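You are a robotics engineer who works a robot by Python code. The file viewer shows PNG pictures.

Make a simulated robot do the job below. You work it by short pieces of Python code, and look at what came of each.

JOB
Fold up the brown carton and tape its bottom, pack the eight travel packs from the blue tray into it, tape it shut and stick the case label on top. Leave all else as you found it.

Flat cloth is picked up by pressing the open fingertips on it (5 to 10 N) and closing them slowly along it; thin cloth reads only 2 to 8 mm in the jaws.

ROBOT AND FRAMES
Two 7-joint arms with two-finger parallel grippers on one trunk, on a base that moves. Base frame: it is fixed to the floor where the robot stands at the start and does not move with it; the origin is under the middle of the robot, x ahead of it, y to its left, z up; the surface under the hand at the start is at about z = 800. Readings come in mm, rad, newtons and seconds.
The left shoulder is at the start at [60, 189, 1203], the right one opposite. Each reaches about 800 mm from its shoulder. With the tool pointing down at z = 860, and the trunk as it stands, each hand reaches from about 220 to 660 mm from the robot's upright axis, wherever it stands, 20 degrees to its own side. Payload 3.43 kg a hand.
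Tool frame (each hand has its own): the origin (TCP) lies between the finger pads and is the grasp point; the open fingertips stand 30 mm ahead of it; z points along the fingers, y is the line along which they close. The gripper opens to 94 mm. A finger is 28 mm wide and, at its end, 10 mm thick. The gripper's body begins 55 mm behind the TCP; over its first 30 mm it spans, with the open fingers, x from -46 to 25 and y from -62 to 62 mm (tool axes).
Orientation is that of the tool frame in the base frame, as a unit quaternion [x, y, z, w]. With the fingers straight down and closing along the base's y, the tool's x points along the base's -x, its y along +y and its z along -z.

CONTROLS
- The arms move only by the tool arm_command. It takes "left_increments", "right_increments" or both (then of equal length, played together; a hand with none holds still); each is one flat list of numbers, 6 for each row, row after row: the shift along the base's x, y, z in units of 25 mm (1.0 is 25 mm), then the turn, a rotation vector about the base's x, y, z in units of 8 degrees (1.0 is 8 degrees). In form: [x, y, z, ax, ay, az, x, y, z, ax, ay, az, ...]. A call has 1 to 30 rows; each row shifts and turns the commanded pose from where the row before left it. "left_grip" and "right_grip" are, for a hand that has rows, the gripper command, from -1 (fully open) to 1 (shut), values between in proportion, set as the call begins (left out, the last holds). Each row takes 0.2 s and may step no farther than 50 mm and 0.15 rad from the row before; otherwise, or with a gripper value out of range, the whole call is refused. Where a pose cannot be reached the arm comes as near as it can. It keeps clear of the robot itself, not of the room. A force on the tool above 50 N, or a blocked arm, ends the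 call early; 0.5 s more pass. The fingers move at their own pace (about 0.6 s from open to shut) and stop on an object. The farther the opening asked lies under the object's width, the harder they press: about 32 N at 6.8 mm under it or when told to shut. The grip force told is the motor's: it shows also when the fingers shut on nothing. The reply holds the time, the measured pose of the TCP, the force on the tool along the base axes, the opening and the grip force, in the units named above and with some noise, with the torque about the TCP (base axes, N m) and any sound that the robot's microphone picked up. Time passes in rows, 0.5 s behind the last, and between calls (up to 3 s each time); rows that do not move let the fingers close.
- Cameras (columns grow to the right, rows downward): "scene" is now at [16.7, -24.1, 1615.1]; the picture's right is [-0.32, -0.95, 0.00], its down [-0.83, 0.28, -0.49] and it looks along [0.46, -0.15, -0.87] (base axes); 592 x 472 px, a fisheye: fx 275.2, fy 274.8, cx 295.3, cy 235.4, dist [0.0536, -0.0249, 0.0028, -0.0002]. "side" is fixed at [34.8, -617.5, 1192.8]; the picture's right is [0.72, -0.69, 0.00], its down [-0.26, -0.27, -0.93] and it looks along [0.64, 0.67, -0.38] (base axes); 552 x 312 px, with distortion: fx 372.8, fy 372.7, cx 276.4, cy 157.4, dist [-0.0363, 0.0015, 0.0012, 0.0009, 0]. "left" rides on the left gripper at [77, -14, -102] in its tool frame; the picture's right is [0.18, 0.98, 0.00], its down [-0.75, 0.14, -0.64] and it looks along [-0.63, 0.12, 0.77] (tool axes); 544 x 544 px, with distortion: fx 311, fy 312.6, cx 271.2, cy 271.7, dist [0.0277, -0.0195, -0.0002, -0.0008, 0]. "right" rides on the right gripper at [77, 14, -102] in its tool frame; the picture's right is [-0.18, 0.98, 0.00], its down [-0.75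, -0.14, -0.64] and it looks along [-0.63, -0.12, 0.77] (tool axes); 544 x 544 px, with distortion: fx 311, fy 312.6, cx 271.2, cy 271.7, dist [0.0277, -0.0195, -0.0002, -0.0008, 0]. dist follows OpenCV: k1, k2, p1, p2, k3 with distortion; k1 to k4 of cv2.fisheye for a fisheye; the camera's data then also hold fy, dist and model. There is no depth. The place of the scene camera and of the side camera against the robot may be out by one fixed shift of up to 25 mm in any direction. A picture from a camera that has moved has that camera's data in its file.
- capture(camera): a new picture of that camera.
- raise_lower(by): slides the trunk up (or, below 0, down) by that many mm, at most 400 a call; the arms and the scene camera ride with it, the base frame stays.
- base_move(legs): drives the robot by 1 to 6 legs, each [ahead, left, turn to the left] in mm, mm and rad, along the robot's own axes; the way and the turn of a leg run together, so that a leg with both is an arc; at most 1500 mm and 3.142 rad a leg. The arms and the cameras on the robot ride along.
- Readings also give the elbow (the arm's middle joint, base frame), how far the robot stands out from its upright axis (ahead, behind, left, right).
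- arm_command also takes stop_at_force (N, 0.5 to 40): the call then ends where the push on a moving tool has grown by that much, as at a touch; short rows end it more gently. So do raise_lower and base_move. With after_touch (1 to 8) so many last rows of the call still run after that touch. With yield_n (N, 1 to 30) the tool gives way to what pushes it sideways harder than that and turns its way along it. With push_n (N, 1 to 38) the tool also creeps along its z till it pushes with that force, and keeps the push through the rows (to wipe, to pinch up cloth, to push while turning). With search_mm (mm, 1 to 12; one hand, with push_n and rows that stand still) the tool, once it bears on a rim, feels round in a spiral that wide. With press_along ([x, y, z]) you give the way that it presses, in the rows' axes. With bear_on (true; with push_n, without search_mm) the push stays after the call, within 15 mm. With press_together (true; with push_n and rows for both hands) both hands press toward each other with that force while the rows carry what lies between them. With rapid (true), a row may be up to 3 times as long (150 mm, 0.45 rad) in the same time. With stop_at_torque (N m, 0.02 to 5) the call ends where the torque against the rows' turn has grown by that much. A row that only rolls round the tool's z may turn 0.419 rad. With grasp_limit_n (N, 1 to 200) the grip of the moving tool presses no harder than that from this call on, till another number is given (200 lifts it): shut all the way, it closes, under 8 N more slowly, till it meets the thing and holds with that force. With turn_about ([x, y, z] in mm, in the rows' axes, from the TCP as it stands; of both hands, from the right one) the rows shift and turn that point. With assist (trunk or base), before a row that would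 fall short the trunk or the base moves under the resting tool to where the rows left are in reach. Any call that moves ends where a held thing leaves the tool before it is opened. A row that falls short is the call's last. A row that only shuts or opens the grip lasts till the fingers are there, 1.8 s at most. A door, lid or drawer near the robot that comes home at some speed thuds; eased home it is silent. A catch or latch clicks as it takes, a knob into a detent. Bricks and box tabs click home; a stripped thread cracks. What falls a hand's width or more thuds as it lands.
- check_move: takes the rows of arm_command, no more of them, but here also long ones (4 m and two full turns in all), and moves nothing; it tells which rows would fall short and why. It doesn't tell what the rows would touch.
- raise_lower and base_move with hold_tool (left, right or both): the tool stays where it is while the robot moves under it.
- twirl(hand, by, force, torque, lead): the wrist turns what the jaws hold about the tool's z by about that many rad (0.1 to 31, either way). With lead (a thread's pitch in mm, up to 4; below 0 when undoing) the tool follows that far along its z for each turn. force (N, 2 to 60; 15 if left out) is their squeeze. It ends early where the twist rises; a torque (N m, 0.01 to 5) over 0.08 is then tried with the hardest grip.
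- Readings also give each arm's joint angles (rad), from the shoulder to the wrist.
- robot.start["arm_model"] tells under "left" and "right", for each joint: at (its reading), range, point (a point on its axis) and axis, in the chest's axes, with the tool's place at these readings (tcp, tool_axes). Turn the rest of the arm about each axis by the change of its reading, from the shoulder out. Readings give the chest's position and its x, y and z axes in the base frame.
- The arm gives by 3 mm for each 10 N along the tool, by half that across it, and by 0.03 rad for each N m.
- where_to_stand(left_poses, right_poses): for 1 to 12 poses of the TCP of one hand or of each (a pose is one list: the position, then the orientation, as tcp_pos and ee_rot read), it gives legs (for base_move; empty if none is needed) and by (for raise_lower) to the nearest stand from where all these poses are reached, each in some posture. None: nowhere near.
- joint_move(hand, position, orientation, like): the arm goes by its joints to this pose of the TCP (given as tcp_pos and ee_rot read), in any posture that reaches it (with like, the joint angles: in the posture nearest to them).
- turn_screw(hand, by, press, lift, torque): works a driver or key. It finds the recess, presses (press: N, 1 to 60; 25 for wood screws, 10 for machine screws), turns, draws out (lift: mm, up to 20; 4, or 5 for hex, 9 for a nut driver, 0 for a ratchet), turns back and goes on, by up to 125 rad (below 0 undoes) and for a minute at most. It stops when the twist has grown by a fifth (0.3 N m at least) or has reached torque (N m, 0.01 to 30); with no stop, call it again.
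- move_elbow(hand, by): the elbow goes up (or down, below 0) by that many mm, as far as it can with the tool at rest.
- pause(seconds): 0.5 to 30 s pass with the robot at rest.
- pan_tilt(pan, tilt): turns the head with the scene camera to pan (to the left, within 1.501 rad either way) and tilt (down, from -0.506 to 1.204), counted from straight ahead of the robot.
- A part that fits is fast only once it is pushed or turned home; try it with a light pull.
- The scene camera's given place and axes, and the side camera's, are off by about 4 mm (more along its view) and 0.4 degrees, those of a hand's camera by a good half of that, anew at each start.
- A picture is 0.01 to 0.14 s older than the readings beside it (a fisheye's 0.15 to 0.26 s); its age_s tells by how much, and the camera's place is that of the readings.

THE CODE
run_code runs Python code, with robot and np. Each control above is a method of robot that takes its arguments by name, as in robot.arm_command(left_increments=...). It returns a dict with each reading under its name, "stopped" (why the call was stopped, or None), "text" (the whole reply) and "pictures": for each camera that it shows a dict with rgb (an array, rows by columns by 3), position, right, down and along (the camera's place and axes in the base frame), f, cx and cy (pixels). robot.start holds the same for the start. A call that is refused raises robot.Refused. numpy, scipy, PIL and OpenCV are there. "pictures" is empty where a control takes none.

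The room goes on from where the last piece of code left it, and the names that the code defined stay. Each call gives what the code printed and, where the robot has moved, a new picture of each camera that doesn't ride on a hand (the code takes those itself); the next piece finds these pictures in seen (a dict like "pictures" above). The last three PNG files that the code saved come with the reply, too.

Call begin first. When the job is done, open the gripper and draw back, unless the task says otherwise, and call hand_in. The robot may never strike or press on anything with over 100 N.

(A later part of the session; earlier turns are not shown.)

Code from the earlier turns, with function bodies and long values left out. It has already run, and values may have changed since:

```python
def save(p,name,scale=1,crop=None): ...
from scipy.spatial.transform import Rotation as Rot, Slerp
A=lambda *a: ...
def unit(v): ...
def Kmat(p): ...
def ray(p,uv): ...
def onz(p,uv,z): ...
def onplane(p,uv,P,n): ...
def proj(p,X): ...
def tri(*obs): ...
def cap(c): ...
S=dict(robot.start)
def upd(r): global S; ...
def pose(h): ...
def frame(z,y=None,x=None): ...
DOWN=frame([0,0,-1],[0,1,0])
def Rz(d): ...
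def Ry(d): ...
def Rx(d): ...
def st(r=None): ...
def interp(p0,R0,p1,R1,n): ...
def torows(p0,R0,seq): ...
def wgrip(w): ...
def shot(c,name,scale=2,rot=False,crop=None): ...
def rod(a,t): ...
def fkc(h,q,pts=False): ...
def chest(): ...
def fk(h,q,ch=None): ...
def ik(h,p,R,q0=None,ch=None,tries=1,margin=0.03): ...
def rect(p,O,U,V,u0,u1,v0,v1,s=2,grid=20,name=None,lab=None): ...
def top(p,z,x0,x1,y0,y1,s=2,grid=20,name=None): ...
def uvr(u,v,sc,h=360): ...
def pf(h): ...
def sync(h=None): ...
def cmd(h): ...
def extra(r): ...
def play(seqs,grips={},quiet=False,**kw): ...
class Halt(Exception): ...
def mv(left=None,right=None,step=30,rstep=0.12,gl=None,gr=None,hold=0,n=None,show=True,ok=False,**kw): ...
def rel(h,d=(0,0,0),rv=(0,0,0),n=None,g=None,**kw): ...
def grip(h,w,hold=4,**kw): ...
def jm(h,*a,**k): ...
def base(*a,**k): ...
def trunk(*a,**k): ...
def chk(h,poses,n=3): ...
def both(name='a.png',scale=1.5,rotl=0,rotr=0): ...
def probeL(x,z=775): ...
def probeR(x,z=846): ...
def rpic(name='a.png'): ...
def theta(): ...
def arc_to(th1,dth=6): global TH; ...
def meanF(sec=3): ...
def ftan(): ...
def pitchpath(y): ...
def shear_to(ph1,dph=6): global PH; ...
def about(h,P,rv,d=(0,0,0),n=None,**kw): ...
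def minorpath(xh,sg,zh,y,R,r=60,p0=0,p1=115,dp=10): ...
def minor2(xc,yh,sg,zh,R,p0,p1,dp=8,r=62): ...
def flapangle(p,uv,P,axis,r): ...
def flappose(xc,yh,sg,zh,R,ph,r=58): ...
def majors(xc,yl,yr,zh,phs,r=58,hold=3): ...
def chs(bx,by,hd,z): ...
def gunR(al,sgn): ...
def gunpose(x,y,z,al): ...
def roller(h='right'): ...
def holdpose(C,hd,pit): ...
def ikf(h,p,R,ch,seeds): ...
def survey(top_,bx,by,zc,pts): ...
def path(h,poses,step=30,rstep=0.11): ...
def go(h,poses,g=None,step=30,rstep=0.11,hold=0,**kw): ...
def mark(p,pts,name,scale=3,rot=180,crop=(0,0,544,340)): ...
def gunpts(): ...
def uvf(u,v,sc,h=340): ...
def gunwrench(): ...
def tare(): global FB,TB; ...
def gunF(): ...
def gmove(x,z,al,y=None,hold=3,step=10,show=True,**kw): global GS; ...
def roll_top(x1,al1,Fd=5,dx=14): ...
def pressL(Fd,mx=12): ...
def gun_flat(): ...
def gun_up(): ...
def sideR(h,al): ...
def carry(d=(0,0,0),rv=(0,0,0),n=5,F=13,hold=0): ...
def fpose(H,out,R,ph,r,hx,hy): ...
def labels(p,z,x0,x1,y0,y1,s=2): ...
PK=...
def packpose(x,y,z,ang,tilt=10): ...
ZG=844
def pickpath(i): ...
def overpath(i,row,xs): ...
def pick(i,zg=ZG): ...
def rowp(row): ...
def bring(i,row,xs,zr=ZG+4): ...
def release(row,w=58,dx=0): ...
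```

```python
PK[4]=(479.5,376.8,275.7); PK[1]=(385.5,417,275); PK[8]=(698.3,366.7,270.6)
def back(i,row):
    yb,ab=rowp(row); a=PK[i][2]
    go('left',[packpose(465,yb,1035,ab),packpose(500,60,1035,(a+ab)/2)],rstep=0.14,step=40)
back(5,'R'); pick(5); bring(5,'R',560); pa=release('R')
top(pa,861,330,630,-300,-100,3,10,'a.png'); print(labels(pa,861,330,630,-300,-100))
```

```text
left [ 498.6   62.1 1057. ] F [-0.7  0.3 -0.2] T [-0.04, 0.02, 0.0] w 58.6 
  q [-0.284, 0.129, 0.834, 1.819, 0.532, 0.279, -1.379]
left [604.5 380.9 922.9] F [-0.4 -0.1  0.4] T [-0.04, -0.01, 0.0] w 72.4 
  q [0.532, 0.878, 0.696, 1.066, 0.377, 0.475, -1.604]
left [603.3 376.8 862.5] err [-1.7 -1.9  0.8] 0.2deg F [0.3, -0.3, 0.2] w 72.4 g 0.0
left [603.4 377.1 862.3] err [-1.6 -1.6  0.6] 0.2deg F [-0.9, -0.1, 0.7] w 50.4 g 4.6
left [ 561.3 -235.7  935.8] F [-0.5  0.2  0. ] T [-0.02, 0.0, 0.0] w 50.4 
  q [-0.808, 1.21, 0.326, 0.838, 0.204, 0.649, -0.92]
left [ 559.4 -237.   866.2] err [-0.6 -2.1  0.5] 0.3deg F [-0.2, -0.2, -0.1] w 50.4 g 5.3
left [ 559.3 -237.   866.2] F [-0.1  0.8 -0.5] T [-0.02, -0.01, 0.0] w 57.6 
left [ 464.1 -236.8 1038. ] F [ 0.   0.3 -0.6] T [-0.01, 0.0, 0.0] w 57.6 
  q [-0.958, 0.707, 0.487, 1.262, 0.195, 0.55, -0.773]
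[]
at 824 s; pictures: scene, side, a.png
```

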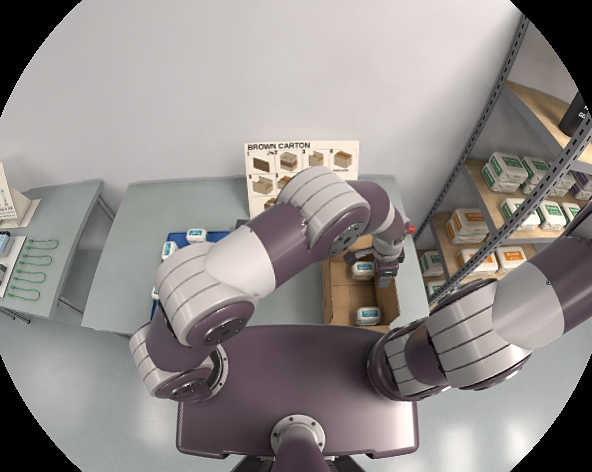

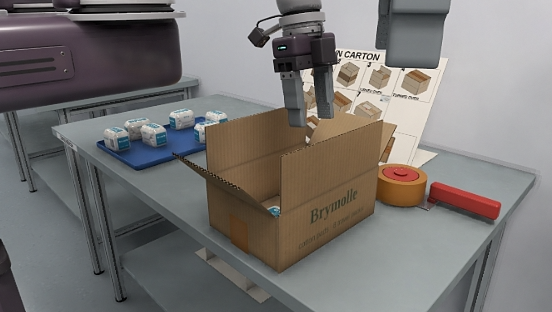

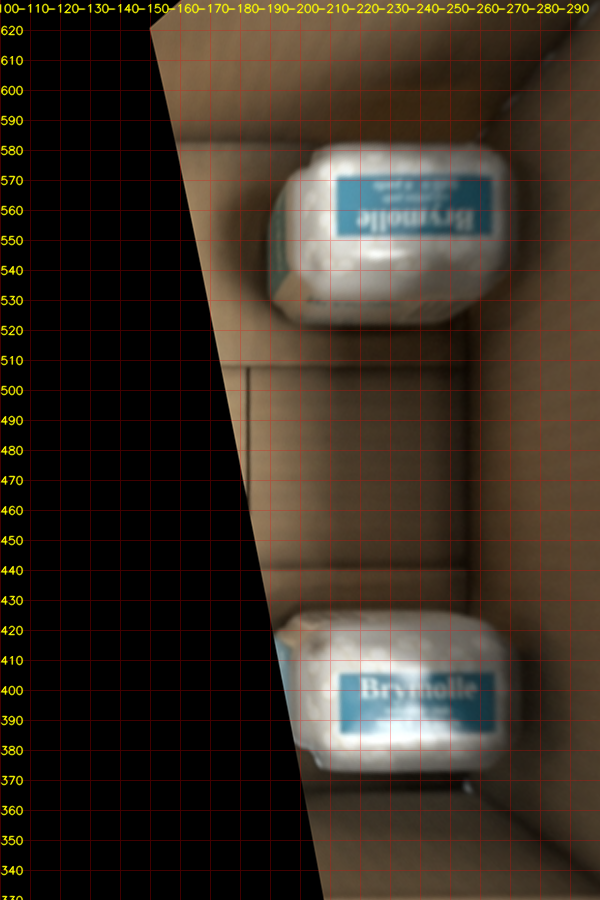

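```python
def third(row):
    yb,ab=rowp(row)
    mv(left=packpose(515,yb,ZG+7,ab),step=4,hold=1)
    mv(left=packpose(442,yb,ZG+7,ab),step=4,hold=1)
    mv(left=packpose(445,yb,ZG+4,ab),step=4,hold=1)
back(6,'R'); pick(6); bring(6,'R',478,ZG+7); third('R'); pa=release('R',57)
top(pa,861,330,630,-300,-100,3,10,'a.png');
```

```text
left [ 495.1   62.6 1054.4] F [-0.7  0.3 -1.1] T [0.01, 0.0, 0.0] w 57.6 
  q [-0.312, 0.101, 0.869, 1.836, 0.475, 0.208, -0.993]
left [607.7 288.8 924.6] F [0.5 0.3 0.9] T [0.01, 0.01, 0.01] w 71.9 
  q [0.297, 0.805, 0.688, 1.335, 0.428, 0.171, -0.838]
left [609.  287.7 861.4] err [ 0.3  0.3 -0.3] 0.3deg F [-0.6, 0.2, 0.3] w 71.9 g 0.1
left [609.6 286.7 862.3] err [ 0.9 -0.7  0.6] 0.2deg F [0.6, -0.7, 2.7] w 50.6 g 8.3
left [ 475.  -235.7  938. ] F [ 0.4  0.1 -0.4] T [-0.03, 0.0, 0.03] w 50.6 
  q [-0.941, 0.983, 0.51, 1.084, 0.251, 0.431, -0.852]
left [ 476.7 -235.3  869.1] err [-1.3 -0.4  0.4] 0.5deg F [-0.1, -0.1, -0.2] w 50.6 g 8.1
left [ 514.5 -235.7  867.2] err [-0.5 -0.8 -1.5] 0.3deg F [-0.3, -0.7, -0.9] w 50.6 g 8.8
left [ 442.4 -235.1  867.1] err [ 0.4 -0.2 -1.6] 0.4deg F [-1.0, -0.3, -0.1] w 50.6 g 8.7
left [ 445.3 -235.6  866.8] err [ 0.3 -0.7  1.1] 0.5deg F [-1.5, 0.2, 2.1] w 50.6 g 8.0
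left [ 446.  -235.1  864.4] F [ 0.  -0.1 -1.2] T [0.03, 0.06, -0.01] w 56.4 
left [ 465.8 -235.7 1037. ] F [0.6 0.1 0.1] T [0.01, -0.02, -0.01] w 56.4 
  q [-0.955, 0.702, 0.496, 1.251, 0.197, 0.555, -0.775]
at 855 s; pictures: scene, side, a.png
```

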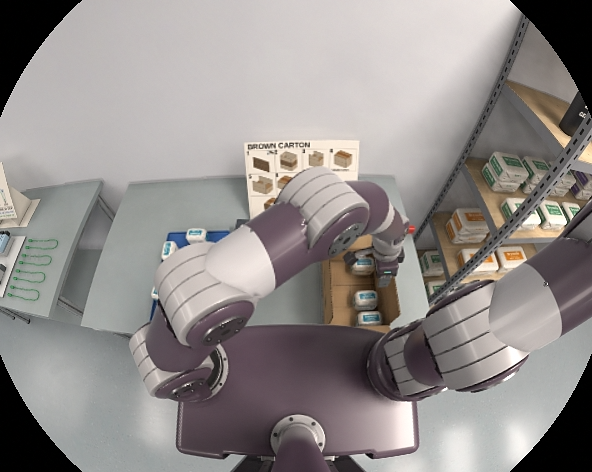

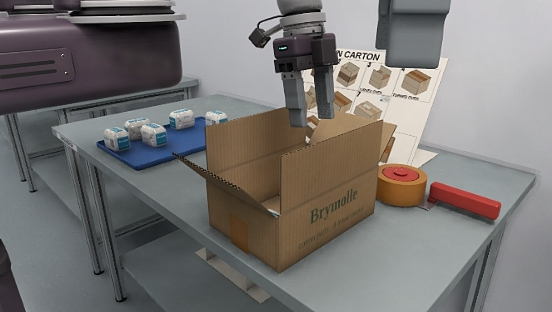

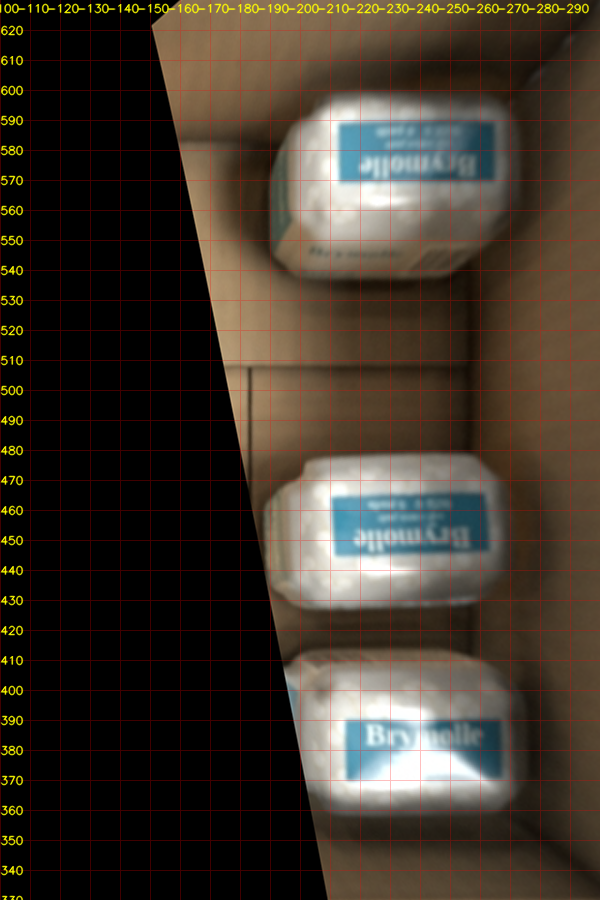

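```python
back(7,'R'); pick(7); r=bring(7,'R',516,ZG+4); pa=release('R',57)
top(pa,861,330,630,-300,-100,3,10,'a.png');
```

```text
left [ 500.2   65.4 1053.4] F [ 0.9 -0.3 -0.1] T [0.01, 0.0, 0.01] w 56.4 
  q [-0.311, 0.105, 0.857, 1.841, 0.421, 0.195, -0.845]
left [626.  462.2 921.1] F [-0.1 -0.4  0. ] T [-0.02, 0.0, 0.05] w 72.3 
  q [0.616, 1.054, 0.52, 0.939, 0.192, 0.485, -0.707]
left [624.3 462.  860.7] err [ 2.2 -2.3 -1. ] 0.2deg F [-0.5, 0.2, 0.3] w 72.3 g 0.1
left [624.4 461.7 861.2] err [ 2.3 -2.6 -0.5] 0.1deg F [0.2, -0.6, 1.1] w 50.5 g 6.4
left [ 518.8 -237.5  935. ] F [ 0.2  0.5 -0.1] T [-0.03, 0.0, 0.02] w 50.5 
  q [-0.871, 1.054, 0.497, 0.909, 0.223, 0.555, -0.887]
  > stopped in row 7 (left hand): the force on the tool changed by as much as was asked; the commanded pose now lies on the row's line, as far along as the tool got
left [ 518.8 -234.5  891.7] err [ 2.8  0.4 26. ] 0.3deg F [-0.4, -0.5, -0.8] w 50.5 g 6.7
left [ 518.3 -234.2  892. ] F [-0.4 -0.4 -0.5] T [0.0, -0.02, 0.01] w 56.6 
left [ 462.9 -235.8 1038.1] F [ 0.6 -0.8  0.2] T [0.01, 0.0, -0.03] w 56.6 
  q [-0.96, 0.66, 0.574, 1.206, 0.192, 0.562, -0.77]
at 882 s; pictures: scene, side, a.png
```

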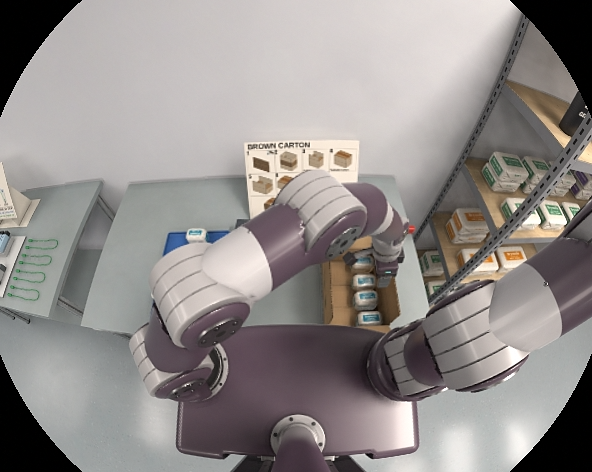

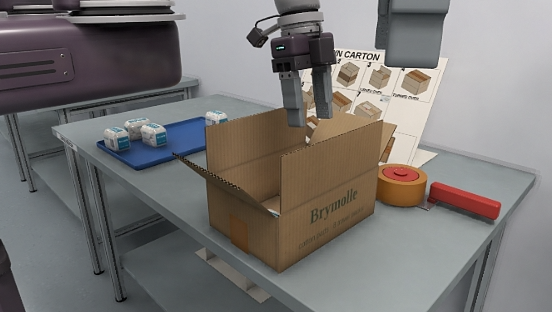

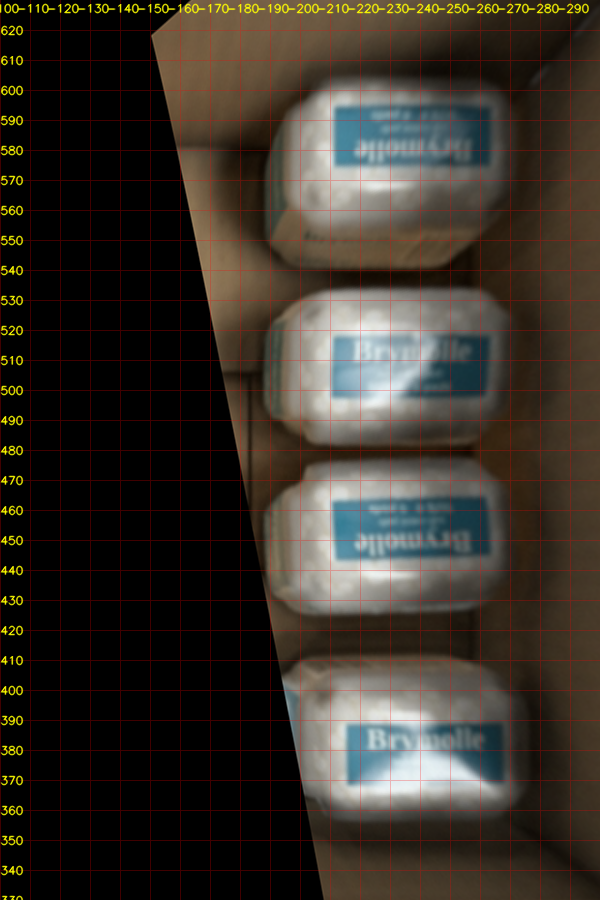

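```python
def rowp(row): return (-238,90) if row=='R' else (-153,270)
def overpath(i,row,xs):
    x,y,a=PK[i]; yb,ab=rowp(row)
    return [packpose(x,y,ZG+(55 if i==8 else 75),a),packpose(min(x,560),min(y,330),985,a),packpose(500,60,1052,(a+ab)/2),packpose(465,yb,1052,ab),packpose(465,yb,985,ab),packpose(xs,yb,ZG+75,ab),packpose(xs,yb,ZG+4,ab)]
back(4,'R'); pick(4); r=bring(4,'L',396)
if r['stopped']: raise Halt('touched')
pa=release('L')
top(pa,861,330,630,-300,-100,3,10,'a.png');
```

```text
left [ 494.6   60.8 1052.2] F [-0.2  0.1 -0.5] T [0.01, -0.04, -0.03] w 56.6 
  q [-0.426, 0.04, 0.955, 1.782, -0.346, 0.225, 0.799]
left [480.5 372.4 921.5] F [-0.1 -0.6 -0.2] T [-0.01, 0.01, 0.03] w 71.4 
  q [0.504, 0.372, 1.342, 1.108, -0.571, 0.293, 1.707]
left [480.7 374.3 861.6] err [ 0.9  0.6 -0.1] 0.2deg F [-1.1, 1.1, 0.8] w 71.4 g 0.1
left [481.1 374.4 861.6] err [ 1.3  0.7 -0.1] 0.2deg F [0.7, 0.2, 1.7] w 50.6 g 8.0
left [ 396.  -156.8  937.9] F [-0.6 -0.3 -0.7] T [0.01, 0.05, 0.0] w 50.6 
  q [-1.084, 0.738, 0.826, 1.108, -0.145, 0.627, 2.773]
left [ 395.7 -156.   867.3] err [-0.3  0.1  1.6] 0.1deg F [-0.9, 0.4, -0.5] w 50.6 g 7.9
left [ 396.  -156.   867.6] F [-0.4  0.   0.6] T [0.01, -0.02, -0.01] w 58.7 
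left [ 464.3 -157.3 1036.5] F [-0.6  0.1  0. ] T [-0.01, 0.02, -0.01] w 58.7 
  q [-0.951, 0.609, 0.695, 1.129, -0.136, 0.855, 2.613]
at 909 s; pictures: scene, side, a.png
```

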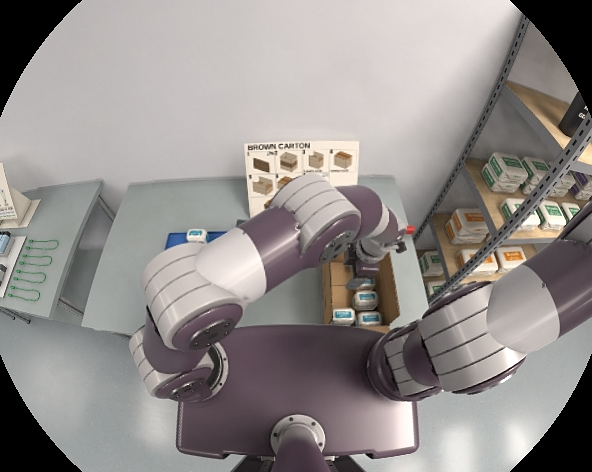

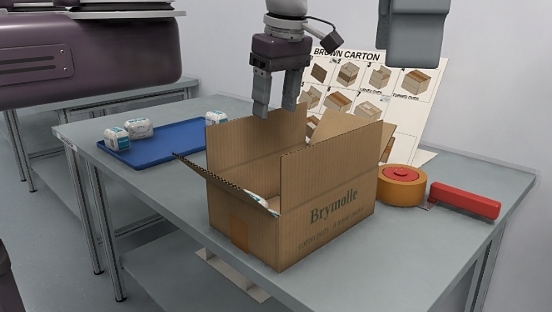

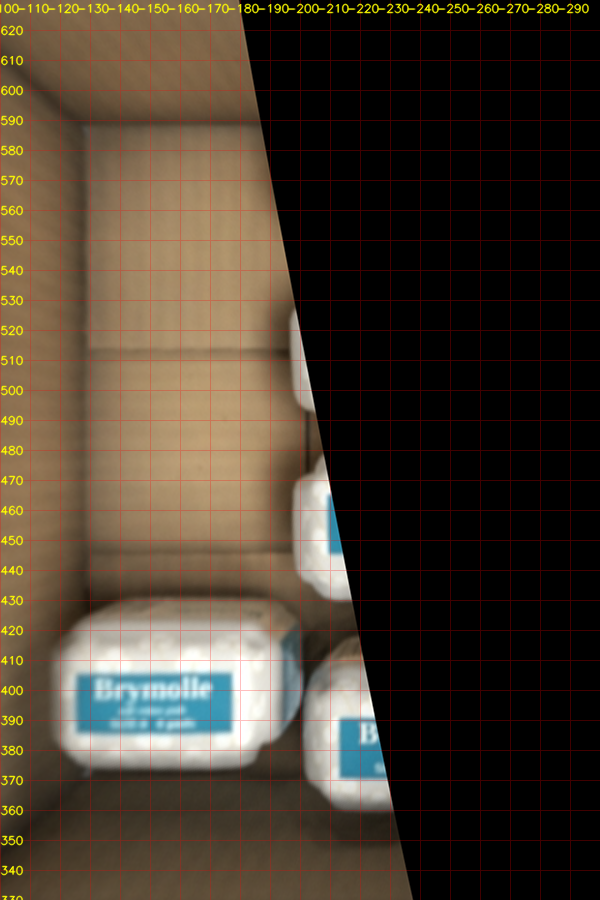

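```python
back(8,'L')
go('left',[(A(440,400,1060),DOWN)],g=-1)
pp3=cap('left'); top(pp3,858,340,760,230,540,2.4,10,'a.png'); print(labels(pp3,858,340,760,230,540))
```

```text
left [ 500.3   60.6 1052.4] F [0.9 0.1 0.5] T [-0.05, 0.01, -0.01] w 58.7 
  q [-0.469, 0.19, 0.904, 1.583, -0.291, 0.559, 2.292]
left [ 441.4  401.7 1061.6] F [ 0.5 -0.2  0.4] T [0.03, -0.02, 0.04] w 94.1 
  q [0.738, 0.407, 0.436, 1.941, 0.002, 0.36, -0.745]
[(387.3, 417.0, np.float64(95.2), 51.5, 20.1), (474.0, 462.7, np.float64(172.9), 51.6, 19.7), (700.8, 366.5, np.float64(91.3), 50.7, 19.1)]
at 915 s; pictures: scene, side, a.png
```

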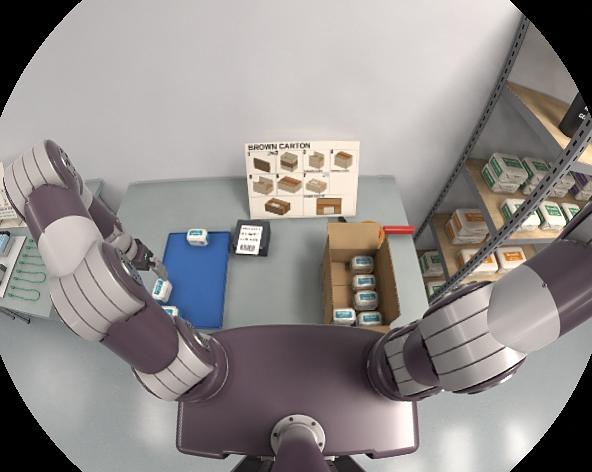

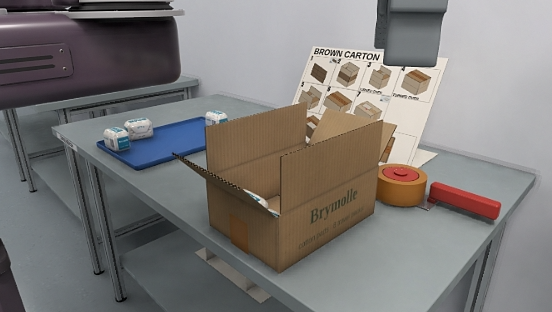

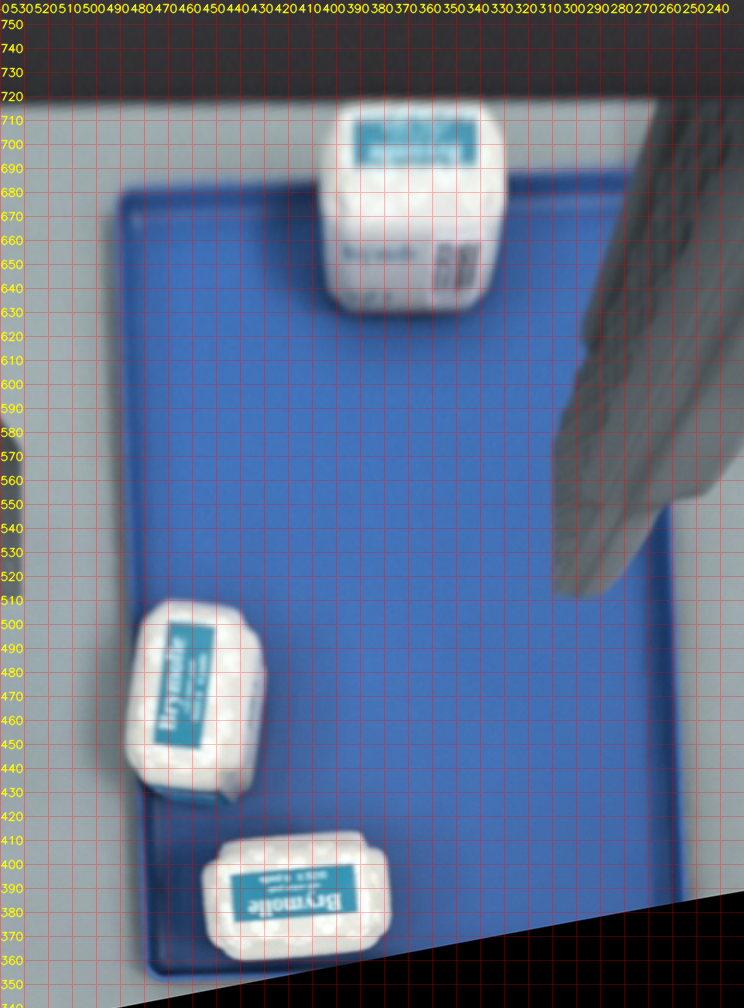

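```python
def pick(i,zg=ZG):
    x,y,a=PK[i]
    go('left',[packpose(min(x,560),min(y,380),990,a),packpose(x,y,zg+(50 if i==8 else 60),a)],g=wgrip(72),rstep=0.14,step=40)
    r=mv(left=packpose(x,y,zg,a),step=10,stop_at_force=5)
    if r['stopped']: raise Halt('touched')
    rel('left',g=1,hold=6,grasp_limit_n=8)
pick(8); r=bring(8,'L',560)
if r['stopped']: raise Halt('touched')
pa=release('L')
back(3,'L'); pick(3); r=bring(3,'L',478,ZG+7)
if r['stopped']: raise Halt('touched')
yb,ab=rowp('L')
mv(left=packpose(517,yb,ZG+7,ab),step=4,hold=1)
mv(left=packpose(440,yb,ZG+7,ab),step=4,hold=1)
mv(left=packpose(441,yb,ZG+4,ab),step=4,hold=1)
pa=release('L',56)
top(pa,861,330,630,-300,-100,3,10,'a.png');
```

```text
left [696.7 364.1 917.6] F [0. 0. 0.] T [-0.04, 0.01, 0.01] w 71.7 
  q [0.29, 1.279, 0.297, 0.812, -0.251, 0.721, 1.478]
left [698.1 363.5 861.6] err [-0.2 -0.1 -0.1] 0.1deg F [0.8, 0.0, -0.3] w 71.7 g 0.0
left [697.8 363.  861.8] err [-0.5 -0.6  0.1] 0.4deg F [0.0, 0.0, 1.0] w 50.5 g 7.9
  > heard: thud | stopped in row 22 (left hand): the held thing left the tool; the commanded pose is now the measured one
left [ 478.3  -76.6 1067.5] F [ 0.1  0.4 -1.2] T [-0.01, 0.0, -0.02] w 39.2 stopped in row 22 (left hand): the held thing left the tool; the commanded pose is now the measured one
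  q [-0.808, 0.443, 0.614, 1.496, -0.192, 0.719, 2.529]
Traceback (most recent call last):
  File "code102", line 8, in <module>
    pick(8); r=bring(8,'L',560)
               ~~~~~^^^^^^^^^^^
  File "code96", line 6, in bring
    go('left',P[:-1],rstep=0.13,step=35)
    ~~^^^^^^^^^^^^^^^^^^^^^^^^^^^^^^^^^^
  File "code60", line 11, in go
    if r['bad'] and 'stop_at_force' not in kw: raise Halt('ended early')
                                               ^^^^^^^^^^^^^^^^^^^^^^^^^
Halt: ended early
at 930 s; pictures: scene, side
```

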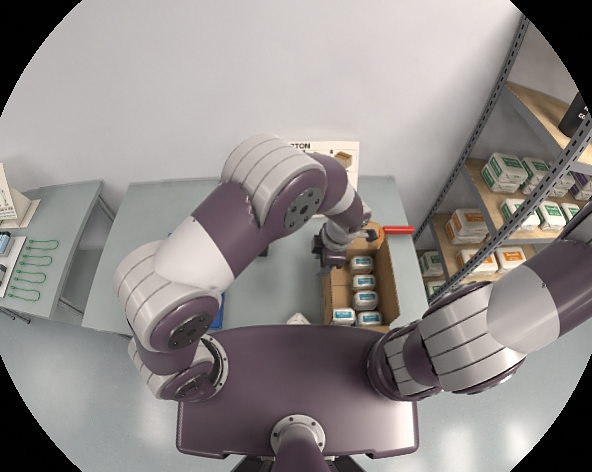

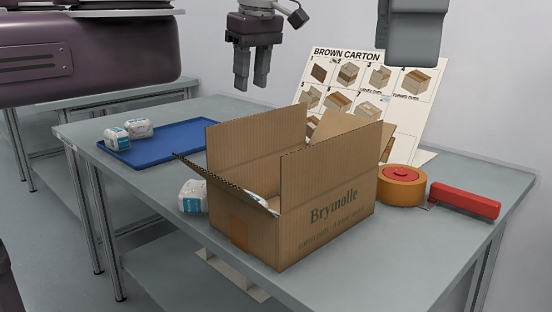

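```python
go('left',[(A(440,20,1060),Rz(45)*DOWN),(A(405,20,1020),Rz(88)*DOWN)],g=-1)
pd1=shot('left','b.png',2,False,(0,0,544,340))
top(pd1,853,300,500,-100,100,4,10,'a.png'); print(labels(pd1,853,300,500,-100,100))
```

```text
left [ 404.3   21.1 1018.2] F [ 0.7  0.4 -0.4] T [-0.02, 0.01, -0.02] w 93.9 
  q [-0.653, 0.211, 0.85, 1.939, -0.003, 0.148, 2.187]
[]
at 937 s; pictures: scene, side, b.png, a.png
```

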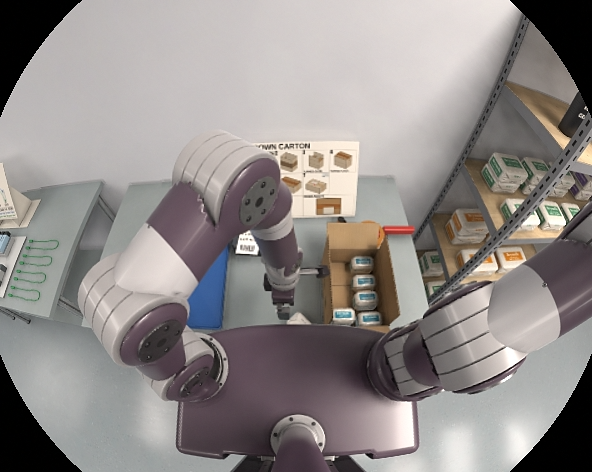

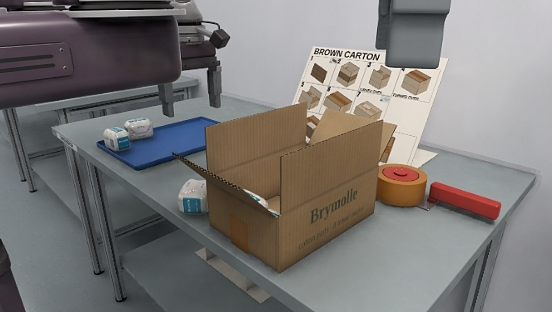

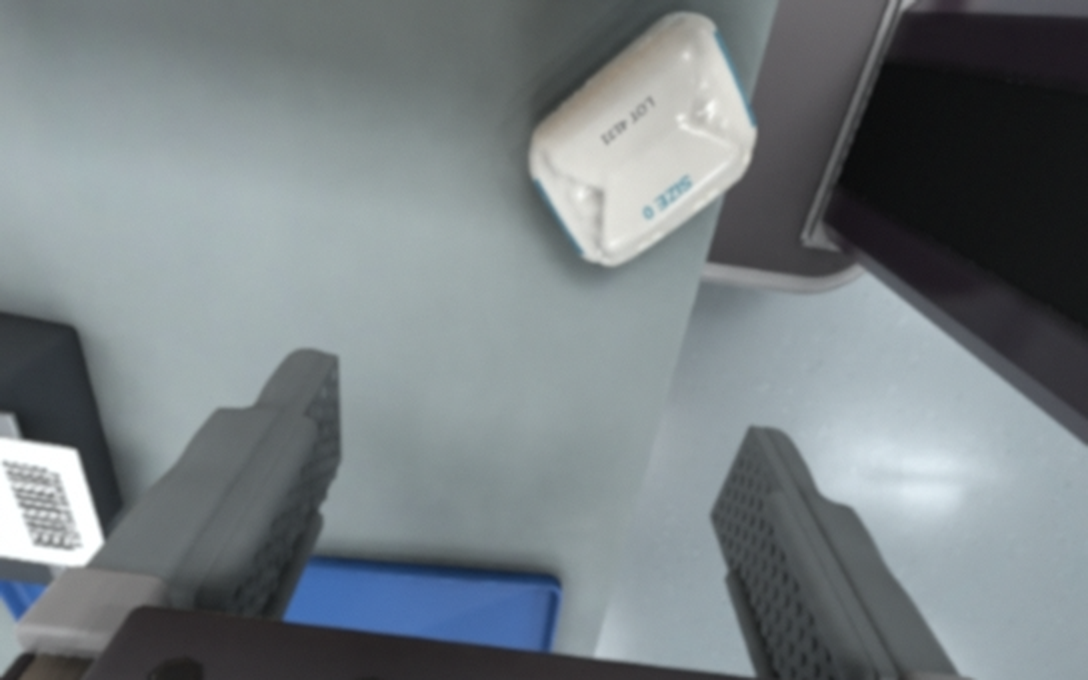

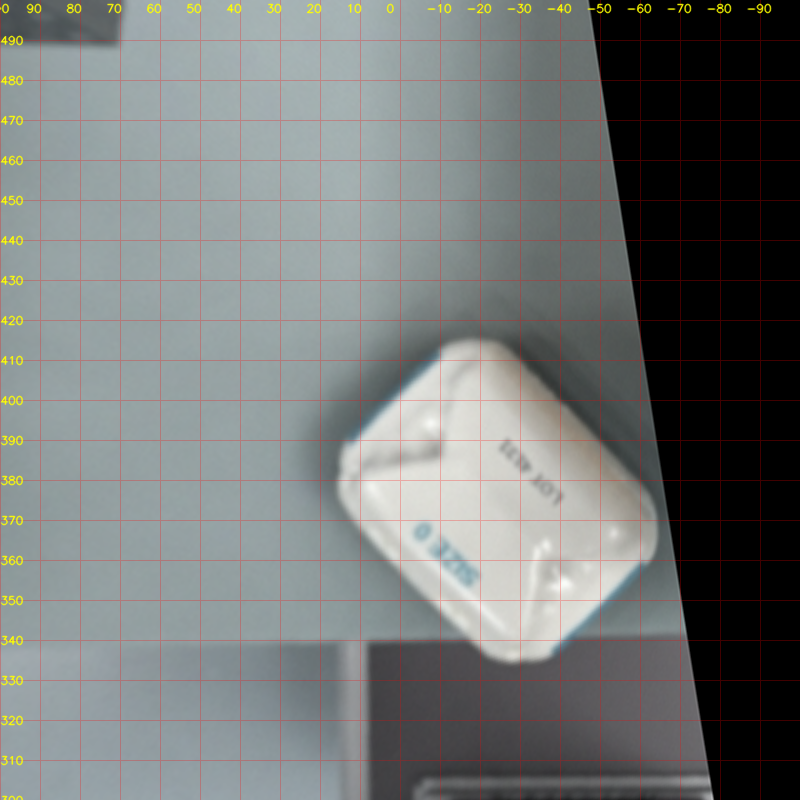

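```python
go('left',[(A(430,100,1040),Rz(20)*DOWN)])
base([-170,0,0]); trunk(-40)
c=unit([1,1,0]); m=unit([-1,1,0]); z0=unit(-m+A(0,0,-1))
Ra=frame(z0,y=c); G=A(375,-24.5,828)
Q=Rz(-45)*Rot.from_rotvec(c*np.pi/2); Rb_=Q*Ra; G2=A(460,140,830)
print(Ra.as_matrix().T.round(2).tolist(),Rb_.as_matrix().T.round(2).tolist())
zb=Rb_.as_matrix()[:,2]
P=[(G-90*z0+A(0,0,20),Ra),(G-60*z0,Ra),(G-12*z0,Ra),(G-12*z0+A(0,0,60),Ra),(G2-12*zb+A(0,0,60),Rb_),(G2-12*zb,Rb_),(G2-70*zb,Rb_)]
print(chk('left',P,4))
```

```text
left [ 428.5  100.8 1039.4] F [-1.1  0.   0. ] T [-0.01, 0.0, 0.02] w 93.9 
  q [-0.319, 0.154, 0.78, 2.072, 0.0, 0.134, 0.667]
base [-28.8, -7.4, 0.004] chest [-30.0, -13.5, 1282.3] None
chest [-27.2, -12.4, 1245.0] None
[[-0.5, 0.5, -0.71], [0.71, 0.71, 0.0], [0.5, -0.5, -0.71]] [[0.0, 0.71, 0.71], [1.0, -0.0, -0.0], [0.0, 0.71, -0.71]]
left hand would fall short: row 20, 21, 22, 23, 24, 25, 26, 27, 28 (row 20: joint 6 at its end (1 is at the shoulder); short by 8.0 mm and 0.07 rad; another posture of the arm reaches the last pose; with assist the robot looks for a place from which the rows are in reach)
at 942 s; pictures: scene, side
```

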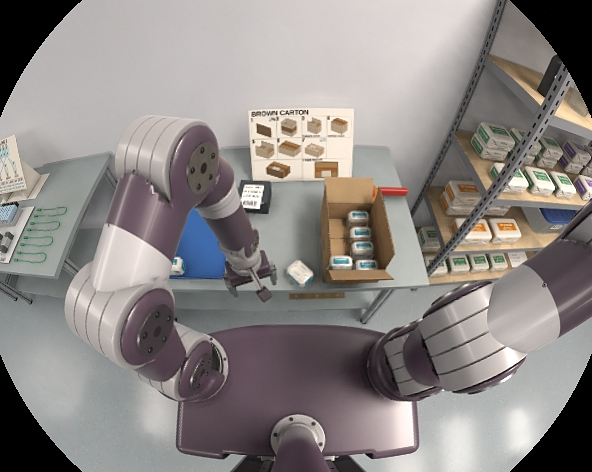

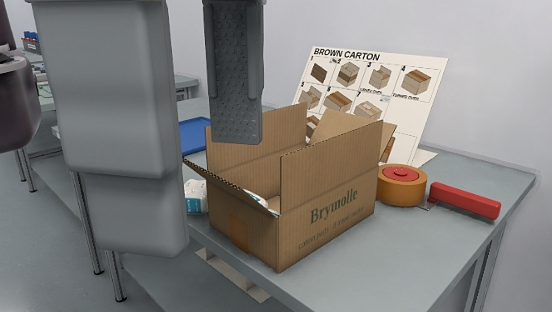

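```python
for dl in(-75,-90):
    Q=Rz(dl)*Rot.from_rotvec(c*np.pi/2); Rb_=Q*Ra; G2=A(450,130,830); zb=Rb_.as_matrix()[:,2]
    P=[(G-90*z0+A(0,0,20),Ra),(G-60*z0,Ra),(G-12*z0,Ra),(G-12*z0+A(0,0,50),Ra),(G2-12*zb+A(0,0,50),Rb_),(G2-12*zb,Rb_),(G2-70*zb,Rb_)]
    t=chk('left',P,4); print(dl,t)
    if 'every row' in t: break
else: raise Halt('no')
go('left',P[:2],g=-1)
pd2=shot('left','a.png',1.5,False,(0,0,544,340))
r=mv(left=P[2],step=8,stop_at_force=4)
if r['stopped']: raise Halt('touched')
rel('left',g=1,hold=7,grasp_limit_n=12)
shot('left','b.png',1.5,False,(0,0,544,340));
```

```text
-75 every row is in reach
left [345.    4.7 870.1] F [ 0.4  0.6 -0.5] T [-0.01, -0.03, -0.01] w 93.9 
  q [-0.323, 0.496, 1.408, 1.337, -0.426, -0.869, -0.058]
left [367.1 -20.6 836.9] err [-1.9 -2.1  0.4] 0.5deg F [-0.8, 0.2, 0.8] w 93.9 g 0.0
left [367.  -20.1 837. ] err [-2.  -1.6  0.5] 0.3deg F [-0.2, -0.1, 0.4] w 83.3 g 9.9
at 951 s; pictures: scene, side, a.png, b.png
```

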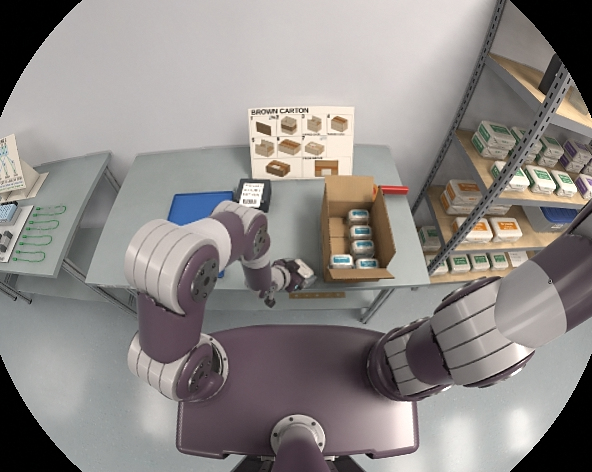

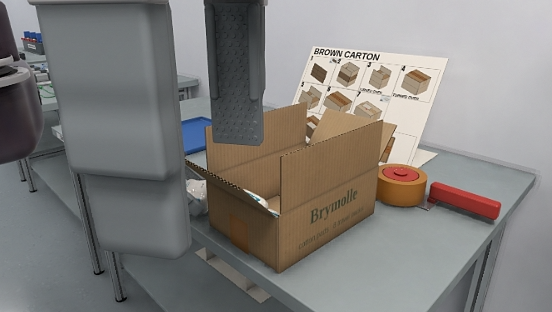

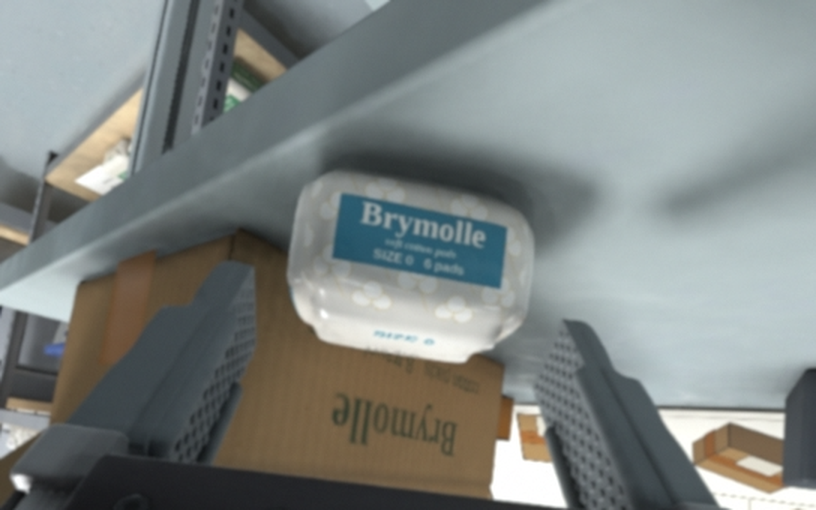

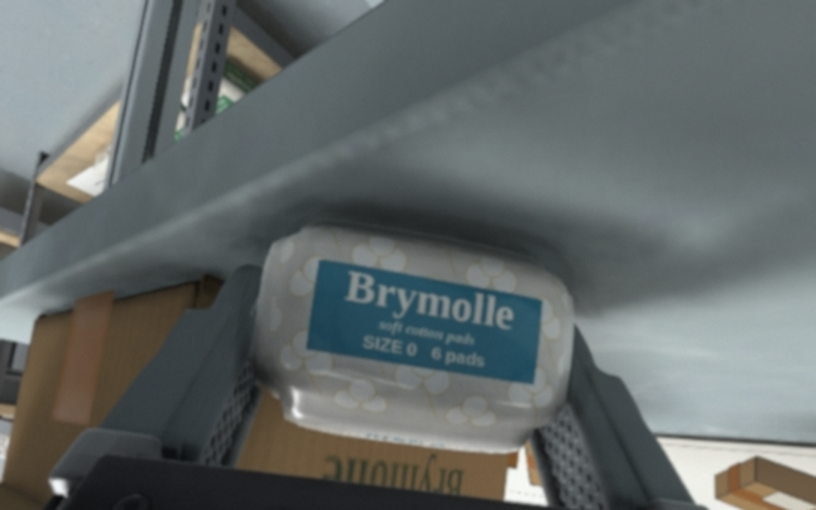

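```python
go('left',P[3:5],step=15,rstep=0.08)
r=mv(left=(P[5][0]+A(0,0,-2),P[5][1]),step=5,stop_at_force=3)
grip('left',94,hold=5)
go('left',[(P[5][0]-30*zb+A(0,0,30),Rb_),(P[5][0]-50*zb+A(0,0,100),Rb_),(A(420,130,1000),DOWN)],step=20)
pd3=cap('left'); L=labels(pd3,854,370,540,40,220); print(L); top(pd3,854,370,540,40,220,3,10,'a.png');
```

```text
left [446.  120.3 886.3] F [-0.9 -0.5 -0.7] T [0.0, 0.0, 0.0] w 83.3 
  q [-0.492, 0.74, 1.319, 0.602, -1.162, 0.878, -0.644]
left [444.6 122.2 836.7] err [-1.2 -0.5  0.2] 0.4deg F [0.8, 0.0, -0.8] w 83.3 g 9.5
left [445.3 121.6 836.3] err [-0.5 -1.1 -0.2] 0.3deg F [-0.1, 1.2, 0.1] w 93.8 g 0.0
left [ 420.4  128.8 1000.1] F [-0.2  0.5 -0.1] T [-0.02, 0.02, -0.02] w 93.8 
  q [-0.127, 0.29, 1.023, 1.215, -0.007, 0.62, 0.136]
[(450.2, 132.9, np.float64(150.5), 52.0, 20.2)]
at 968 s; pictures: scene, side, a.png
```

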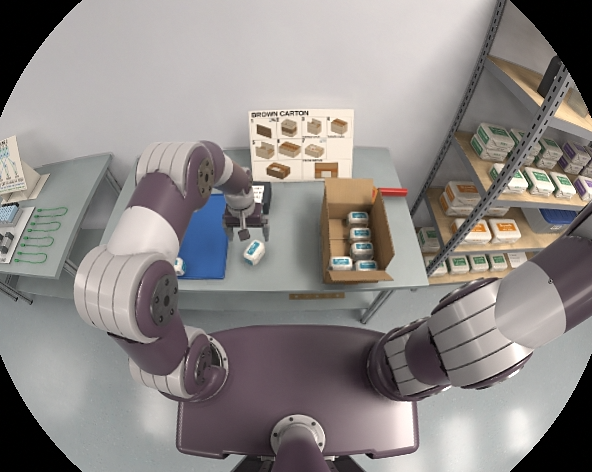

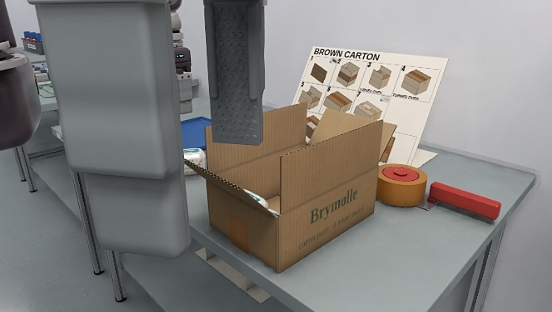

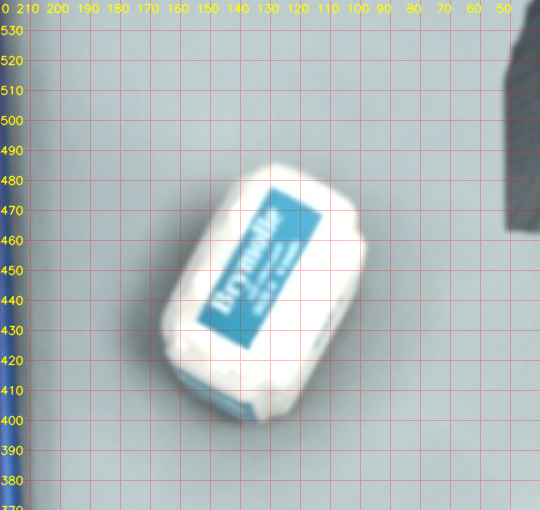

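```python
trunk(35); base([168,0,0])
PK[8]=(450.2,132.9,150.5)
def pick(i,zg):
    x,y,a=PK[i]
    go('left',[packpose(min(x,560),min(y,380),970,a),packpose(x,y,zg+65,a)],g=wgrip(74),rstep=0.14,step=40)
    r=mv(left=packpose(x,y,zg,a),step=10,stop_at_force=5)
    if r['stopped']: raise Halt('touched')
    rel('left',g=1,hold=7,grasp_limit_n=12)
def bring(i,row,xs,zr):
    x,y,a=PK[i]; yb,ab=rowp(row)
    go('left',[packpose(x,y,ZG+60,a)],step=15)
    P=[packpose(min(x,560),min(y,330),985,a+0.2*(ab-a)),packpose(490,40,1045,a+0.7*(ab-a)),packpose(465,yb,1045,ab),packpose(465,yb,985,ab),packpose(xs,yb,ZG+70,ab)]
    go('left',P,rstep=0.09,step=22)
    return mv(left=packpose(xs,yb,zr,ab),step=8,stop_at_force=4)
pick(8,835); r=bring(8,'L',556,843)
if r['stopped']: raise Halt('touched')
pa=release('L',62)
top(pa,861,330,630,-300,-100,3,10,'a.png');
```

```text
chest [-27.4, -13.6, 1281.3] None
base [141.0, -10.1, 0.001] chest [141.2, -13.0, 1281.1] None
left [447.4 135.3 920.6] F [ 0.1  0.2 -0.4] T [0.04, -0.03, 0.03] w 73.8 
  q [-0.112, 0.019, 1.634, 1.391, 2.297, 0.096, -2.702]
left [448.5 133.7 854.8] err [ 1.  -0.7  2.1] 0.8deg F [0.7, 0.4, -1.1] w 73.8 g 0.0
left [447.8 133.6 857. ] err [ 0.3 -0.8  4.3] 0.7deg F [-0.3, -0.2, 2.0] w 50.6 g 9.6
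left [445.8 132.7 923.6] F [ 0.2  0.3 -0.8] T [-0.01, 0.01, 0.0] w 50.6 
  q [-0.122, 0.044, 1.587, 1.44, 2.524, 0.119, -2.918]
  > left hand out of reach, approached as far as the arm can: row 24 (row 24: joint 3, 5 at its end (1 is at the shoulder); short by 12.0 mm and 0.052 rad)
left [ 468.8  -98.3 1059.7] F [-0.5 -0.1 -0.2] T [0.02, -0.01, 0.03] w 50.6 
  q [-0.881, 0.621, 0.382, 1.641, 2.864, -0.616, -0.637]
Traceback (most recent call last):
  File "code107", line 16, in <module>
    pick(8,835); r=bring(8,'L',556,843)
                   ~~~~~^^^^^^^^^^^^^^^
  File "code107", line 14, in bring
    go('left',P,rstep=0.09,step=22)
    ~~^^^^^^^^^^^^^^^^^^^^^^^^^^^^^
  File "code60", line 11, in go
    if r['bad'] and 'stop_at_force' not in kw: raise Halt('ended early')
                                               ^^^^^^^^^^^^^^^^^^^^^^^^^
Halt: ended early
at 987 s; pictures: scene, side
```

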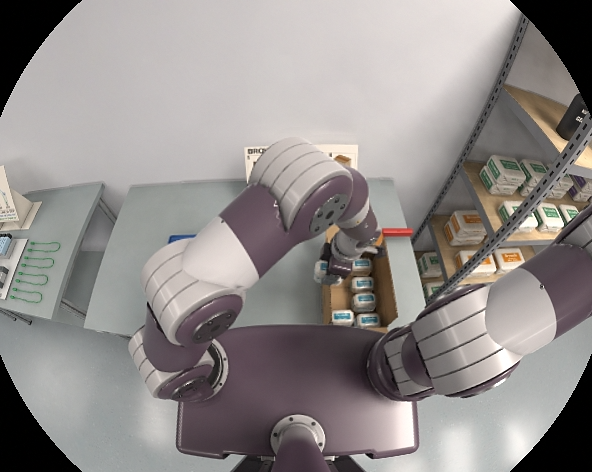

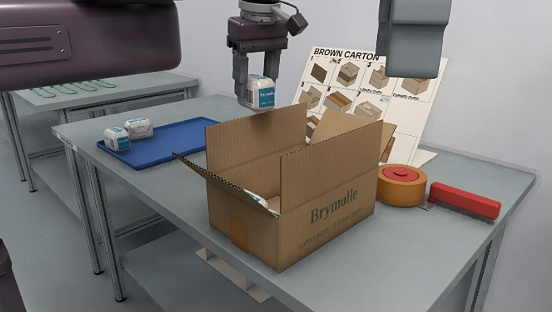

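```python
p,R=cmd('left')
go('left',[(A(470,-30,1065),R),packpose(470,90,1030,235)],step=20)
pt,Rt=packpose(490,90,1020,240); e,q=ik('left',pt,Rt,q0=[-0.3,0.2,0.8,1.6,-0.2,0.4,1.5]); print(e,q)
jm('left',pt,Rt,q); print(S['left_width'])
```

```text
left [ 465.9   85.  1049.9] F [ 0.8 -0.5 -0.3] T [0.03, -0.01, -0.02] w 50.7 
  q [-0.459, 0.295, 0.67, 2.011, 2.243, -0.223, -0.84]
0.0012255841510353256 [-0.4  0.1  1.1  1.6 -0.5  0.4  1.9]
Traceback (most recent call last):
  File "code108", line 5, in <module>
    jm('left',pt,Rt,q); print(S['left_width'])
    ~~^^^^^^^^^^^^^^^^
  File "code14", line 60, in jm
    r=_jm(h,*a,**k); sync(h); return r
  File "code9", line 4, in jm
    r=upd(robot.joint_move(hand=h,position=[float(x) for x in p],orientation=[float(x) for x in R.as_quat()],**kw))
          ~~~~~~~~~~~~~~~~^^^^^^^^^^^^^^^^^^^^^^^^^^^^^^^^^^^^^^^^^^^^^^^^^^^^^^^^^^^^^^^^^^^^^^^^^^^^^^^^^^^^^^^^
Refused: it found no way there; nothing moved
at 990 s; pictures: scene, side
```

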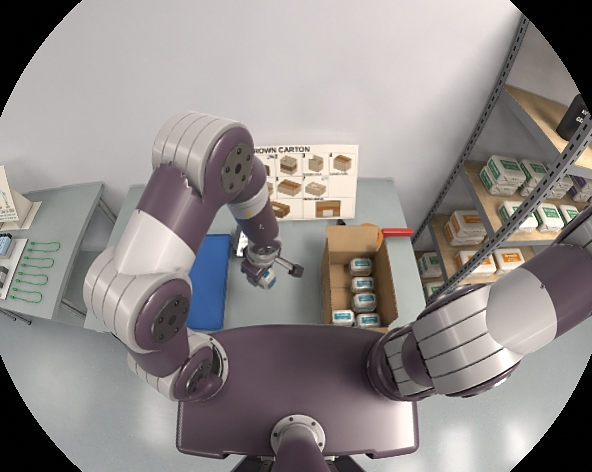

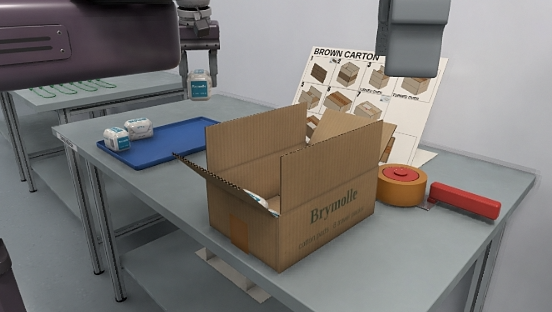

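```python
def jpath(h,qs,dq=0.11):
    q0=A(S[h+'_joint angles']); p0,R0=cmd(h); T0,M0,_=fk(h,q0); dp=p0-T0; dR=R0*Rot.from_matrix(M0).inv(); seq=[]
    for q1 in qs:
        q1=A(q1); n=int(np.ceil(np.abs(q1-q0).max()/dq))
        for k in range(1,n+1):
            T,M,_=fk(h,q0+(q1-q0)*k/n); seq.append((T+dp,Rot.from_matrix(M)))
        q0=q1
    return seq
q=A(S['left_joint angles'])
qa=np.r_[q[:4],0,-0.3,q[6]+q[4]]; qb=np.r_[q[:4],0,0.3,qa[6]]
seq=jpath('left',[qa,qb]); print(len(seq),seq[20][0],seq[-1][0],seq[-1][1].as_matrix()[:,2])
print(robot.check_move(left_increments=torows(*cmd('left'),seq[:30]))['text'])
play({'left':seq}); print(S['left_joint angles'],S['left_width'])
```

```text
27 [ 530.7   17.5 1066.3] [ 423.3   70.  1046.4] [-0.1  0.1 -1. ]
every row is in reach
[-0.482, 0.857, -0.154, 2.48, 2.882, -0.086, -1.456] 50.7
at 997 s; pictures: scene, side
```

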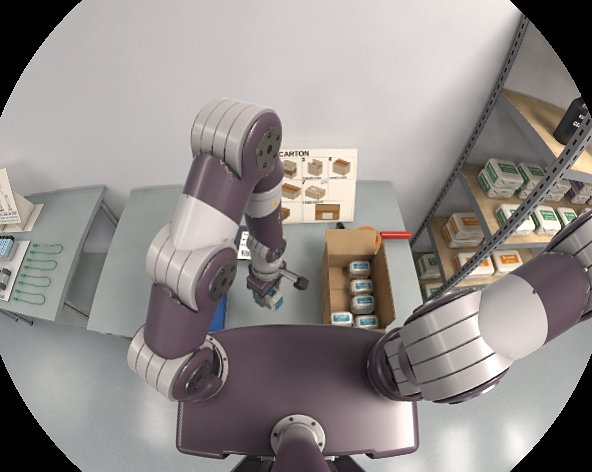

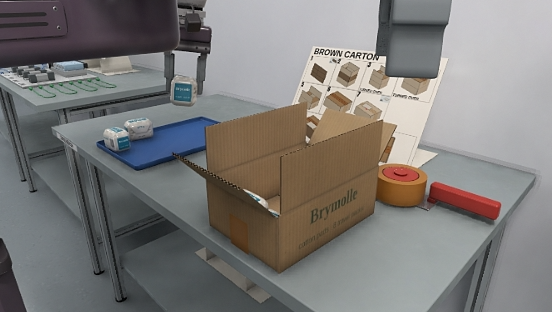

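```python
P=[packpose(470,70,1000,230),packpose(480,60,900,215),packpose(480,60,836,215)]
print(chk('left',P,4))
go('left',P[:2],step=20)
r=mv(left=P[2],step=5,stop_at_force=3)
grip('left',76,hold=5)
rel('left',(0,0,70),step=15)
e,q=ik('left',[520,60,1040],DOWN,q0=[-0.3,0.4,0.5,1.6,0,0.5,0.3]); print(e,q)
jm('left',[520,60,1040],DOWN,q)
pd4=cap('left'); L=labels(pd4,854,400,600,-30,160); print(L); top(pd4,854,400,600,-30,160,2,10,'a.png');
```

```text
every row is in reach
left [474.5  56.3 919.5] F [ 0.2 -1.1 -0.9] T [0.03, 0.03, -0.01] w 50.6 
  q [-0.538, 0.534, 1.255, 1.288, 1.464, -0.18, -0.319]
  > stopped in row 13 (left hand): the force on the tool changed by as much as was asked; the commanded pose now lies on the row's line, as far along as the tool got
left [472.1  55.4 857.7] err [-5.3 -2.8  4. ] 1.3deg F [0.3, -0.3, -0.1] w 50.6 g 9.6
left [472.1  55.5 857.7] err [0.  0.1 0. ] 0.0deg F [-0.2, -0.1, 0.1] w 75.6 g 0.0
left [475.3  55.5 926.1] err [ 3.2  0.1 -1.6] 0.2deg F [0.1, 0.1, 0.6] w 75.6 g 0.0
0.00022180869465344196 [-0.4  0.5  0.7  1.7  0.   0.3  0.3]
jm left [ 519.7   60.6 1040. ] err [-0.3  0.6  0. ] 0.2 [-0.351, 0.438, 0.686, 1.707, 0.007, 0.307, 0.342] None
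[(475.8, 53.9, np.float64(35.8), 51.8, 20.1)]
at 1008 s; pictures: scene, side, a.png
```

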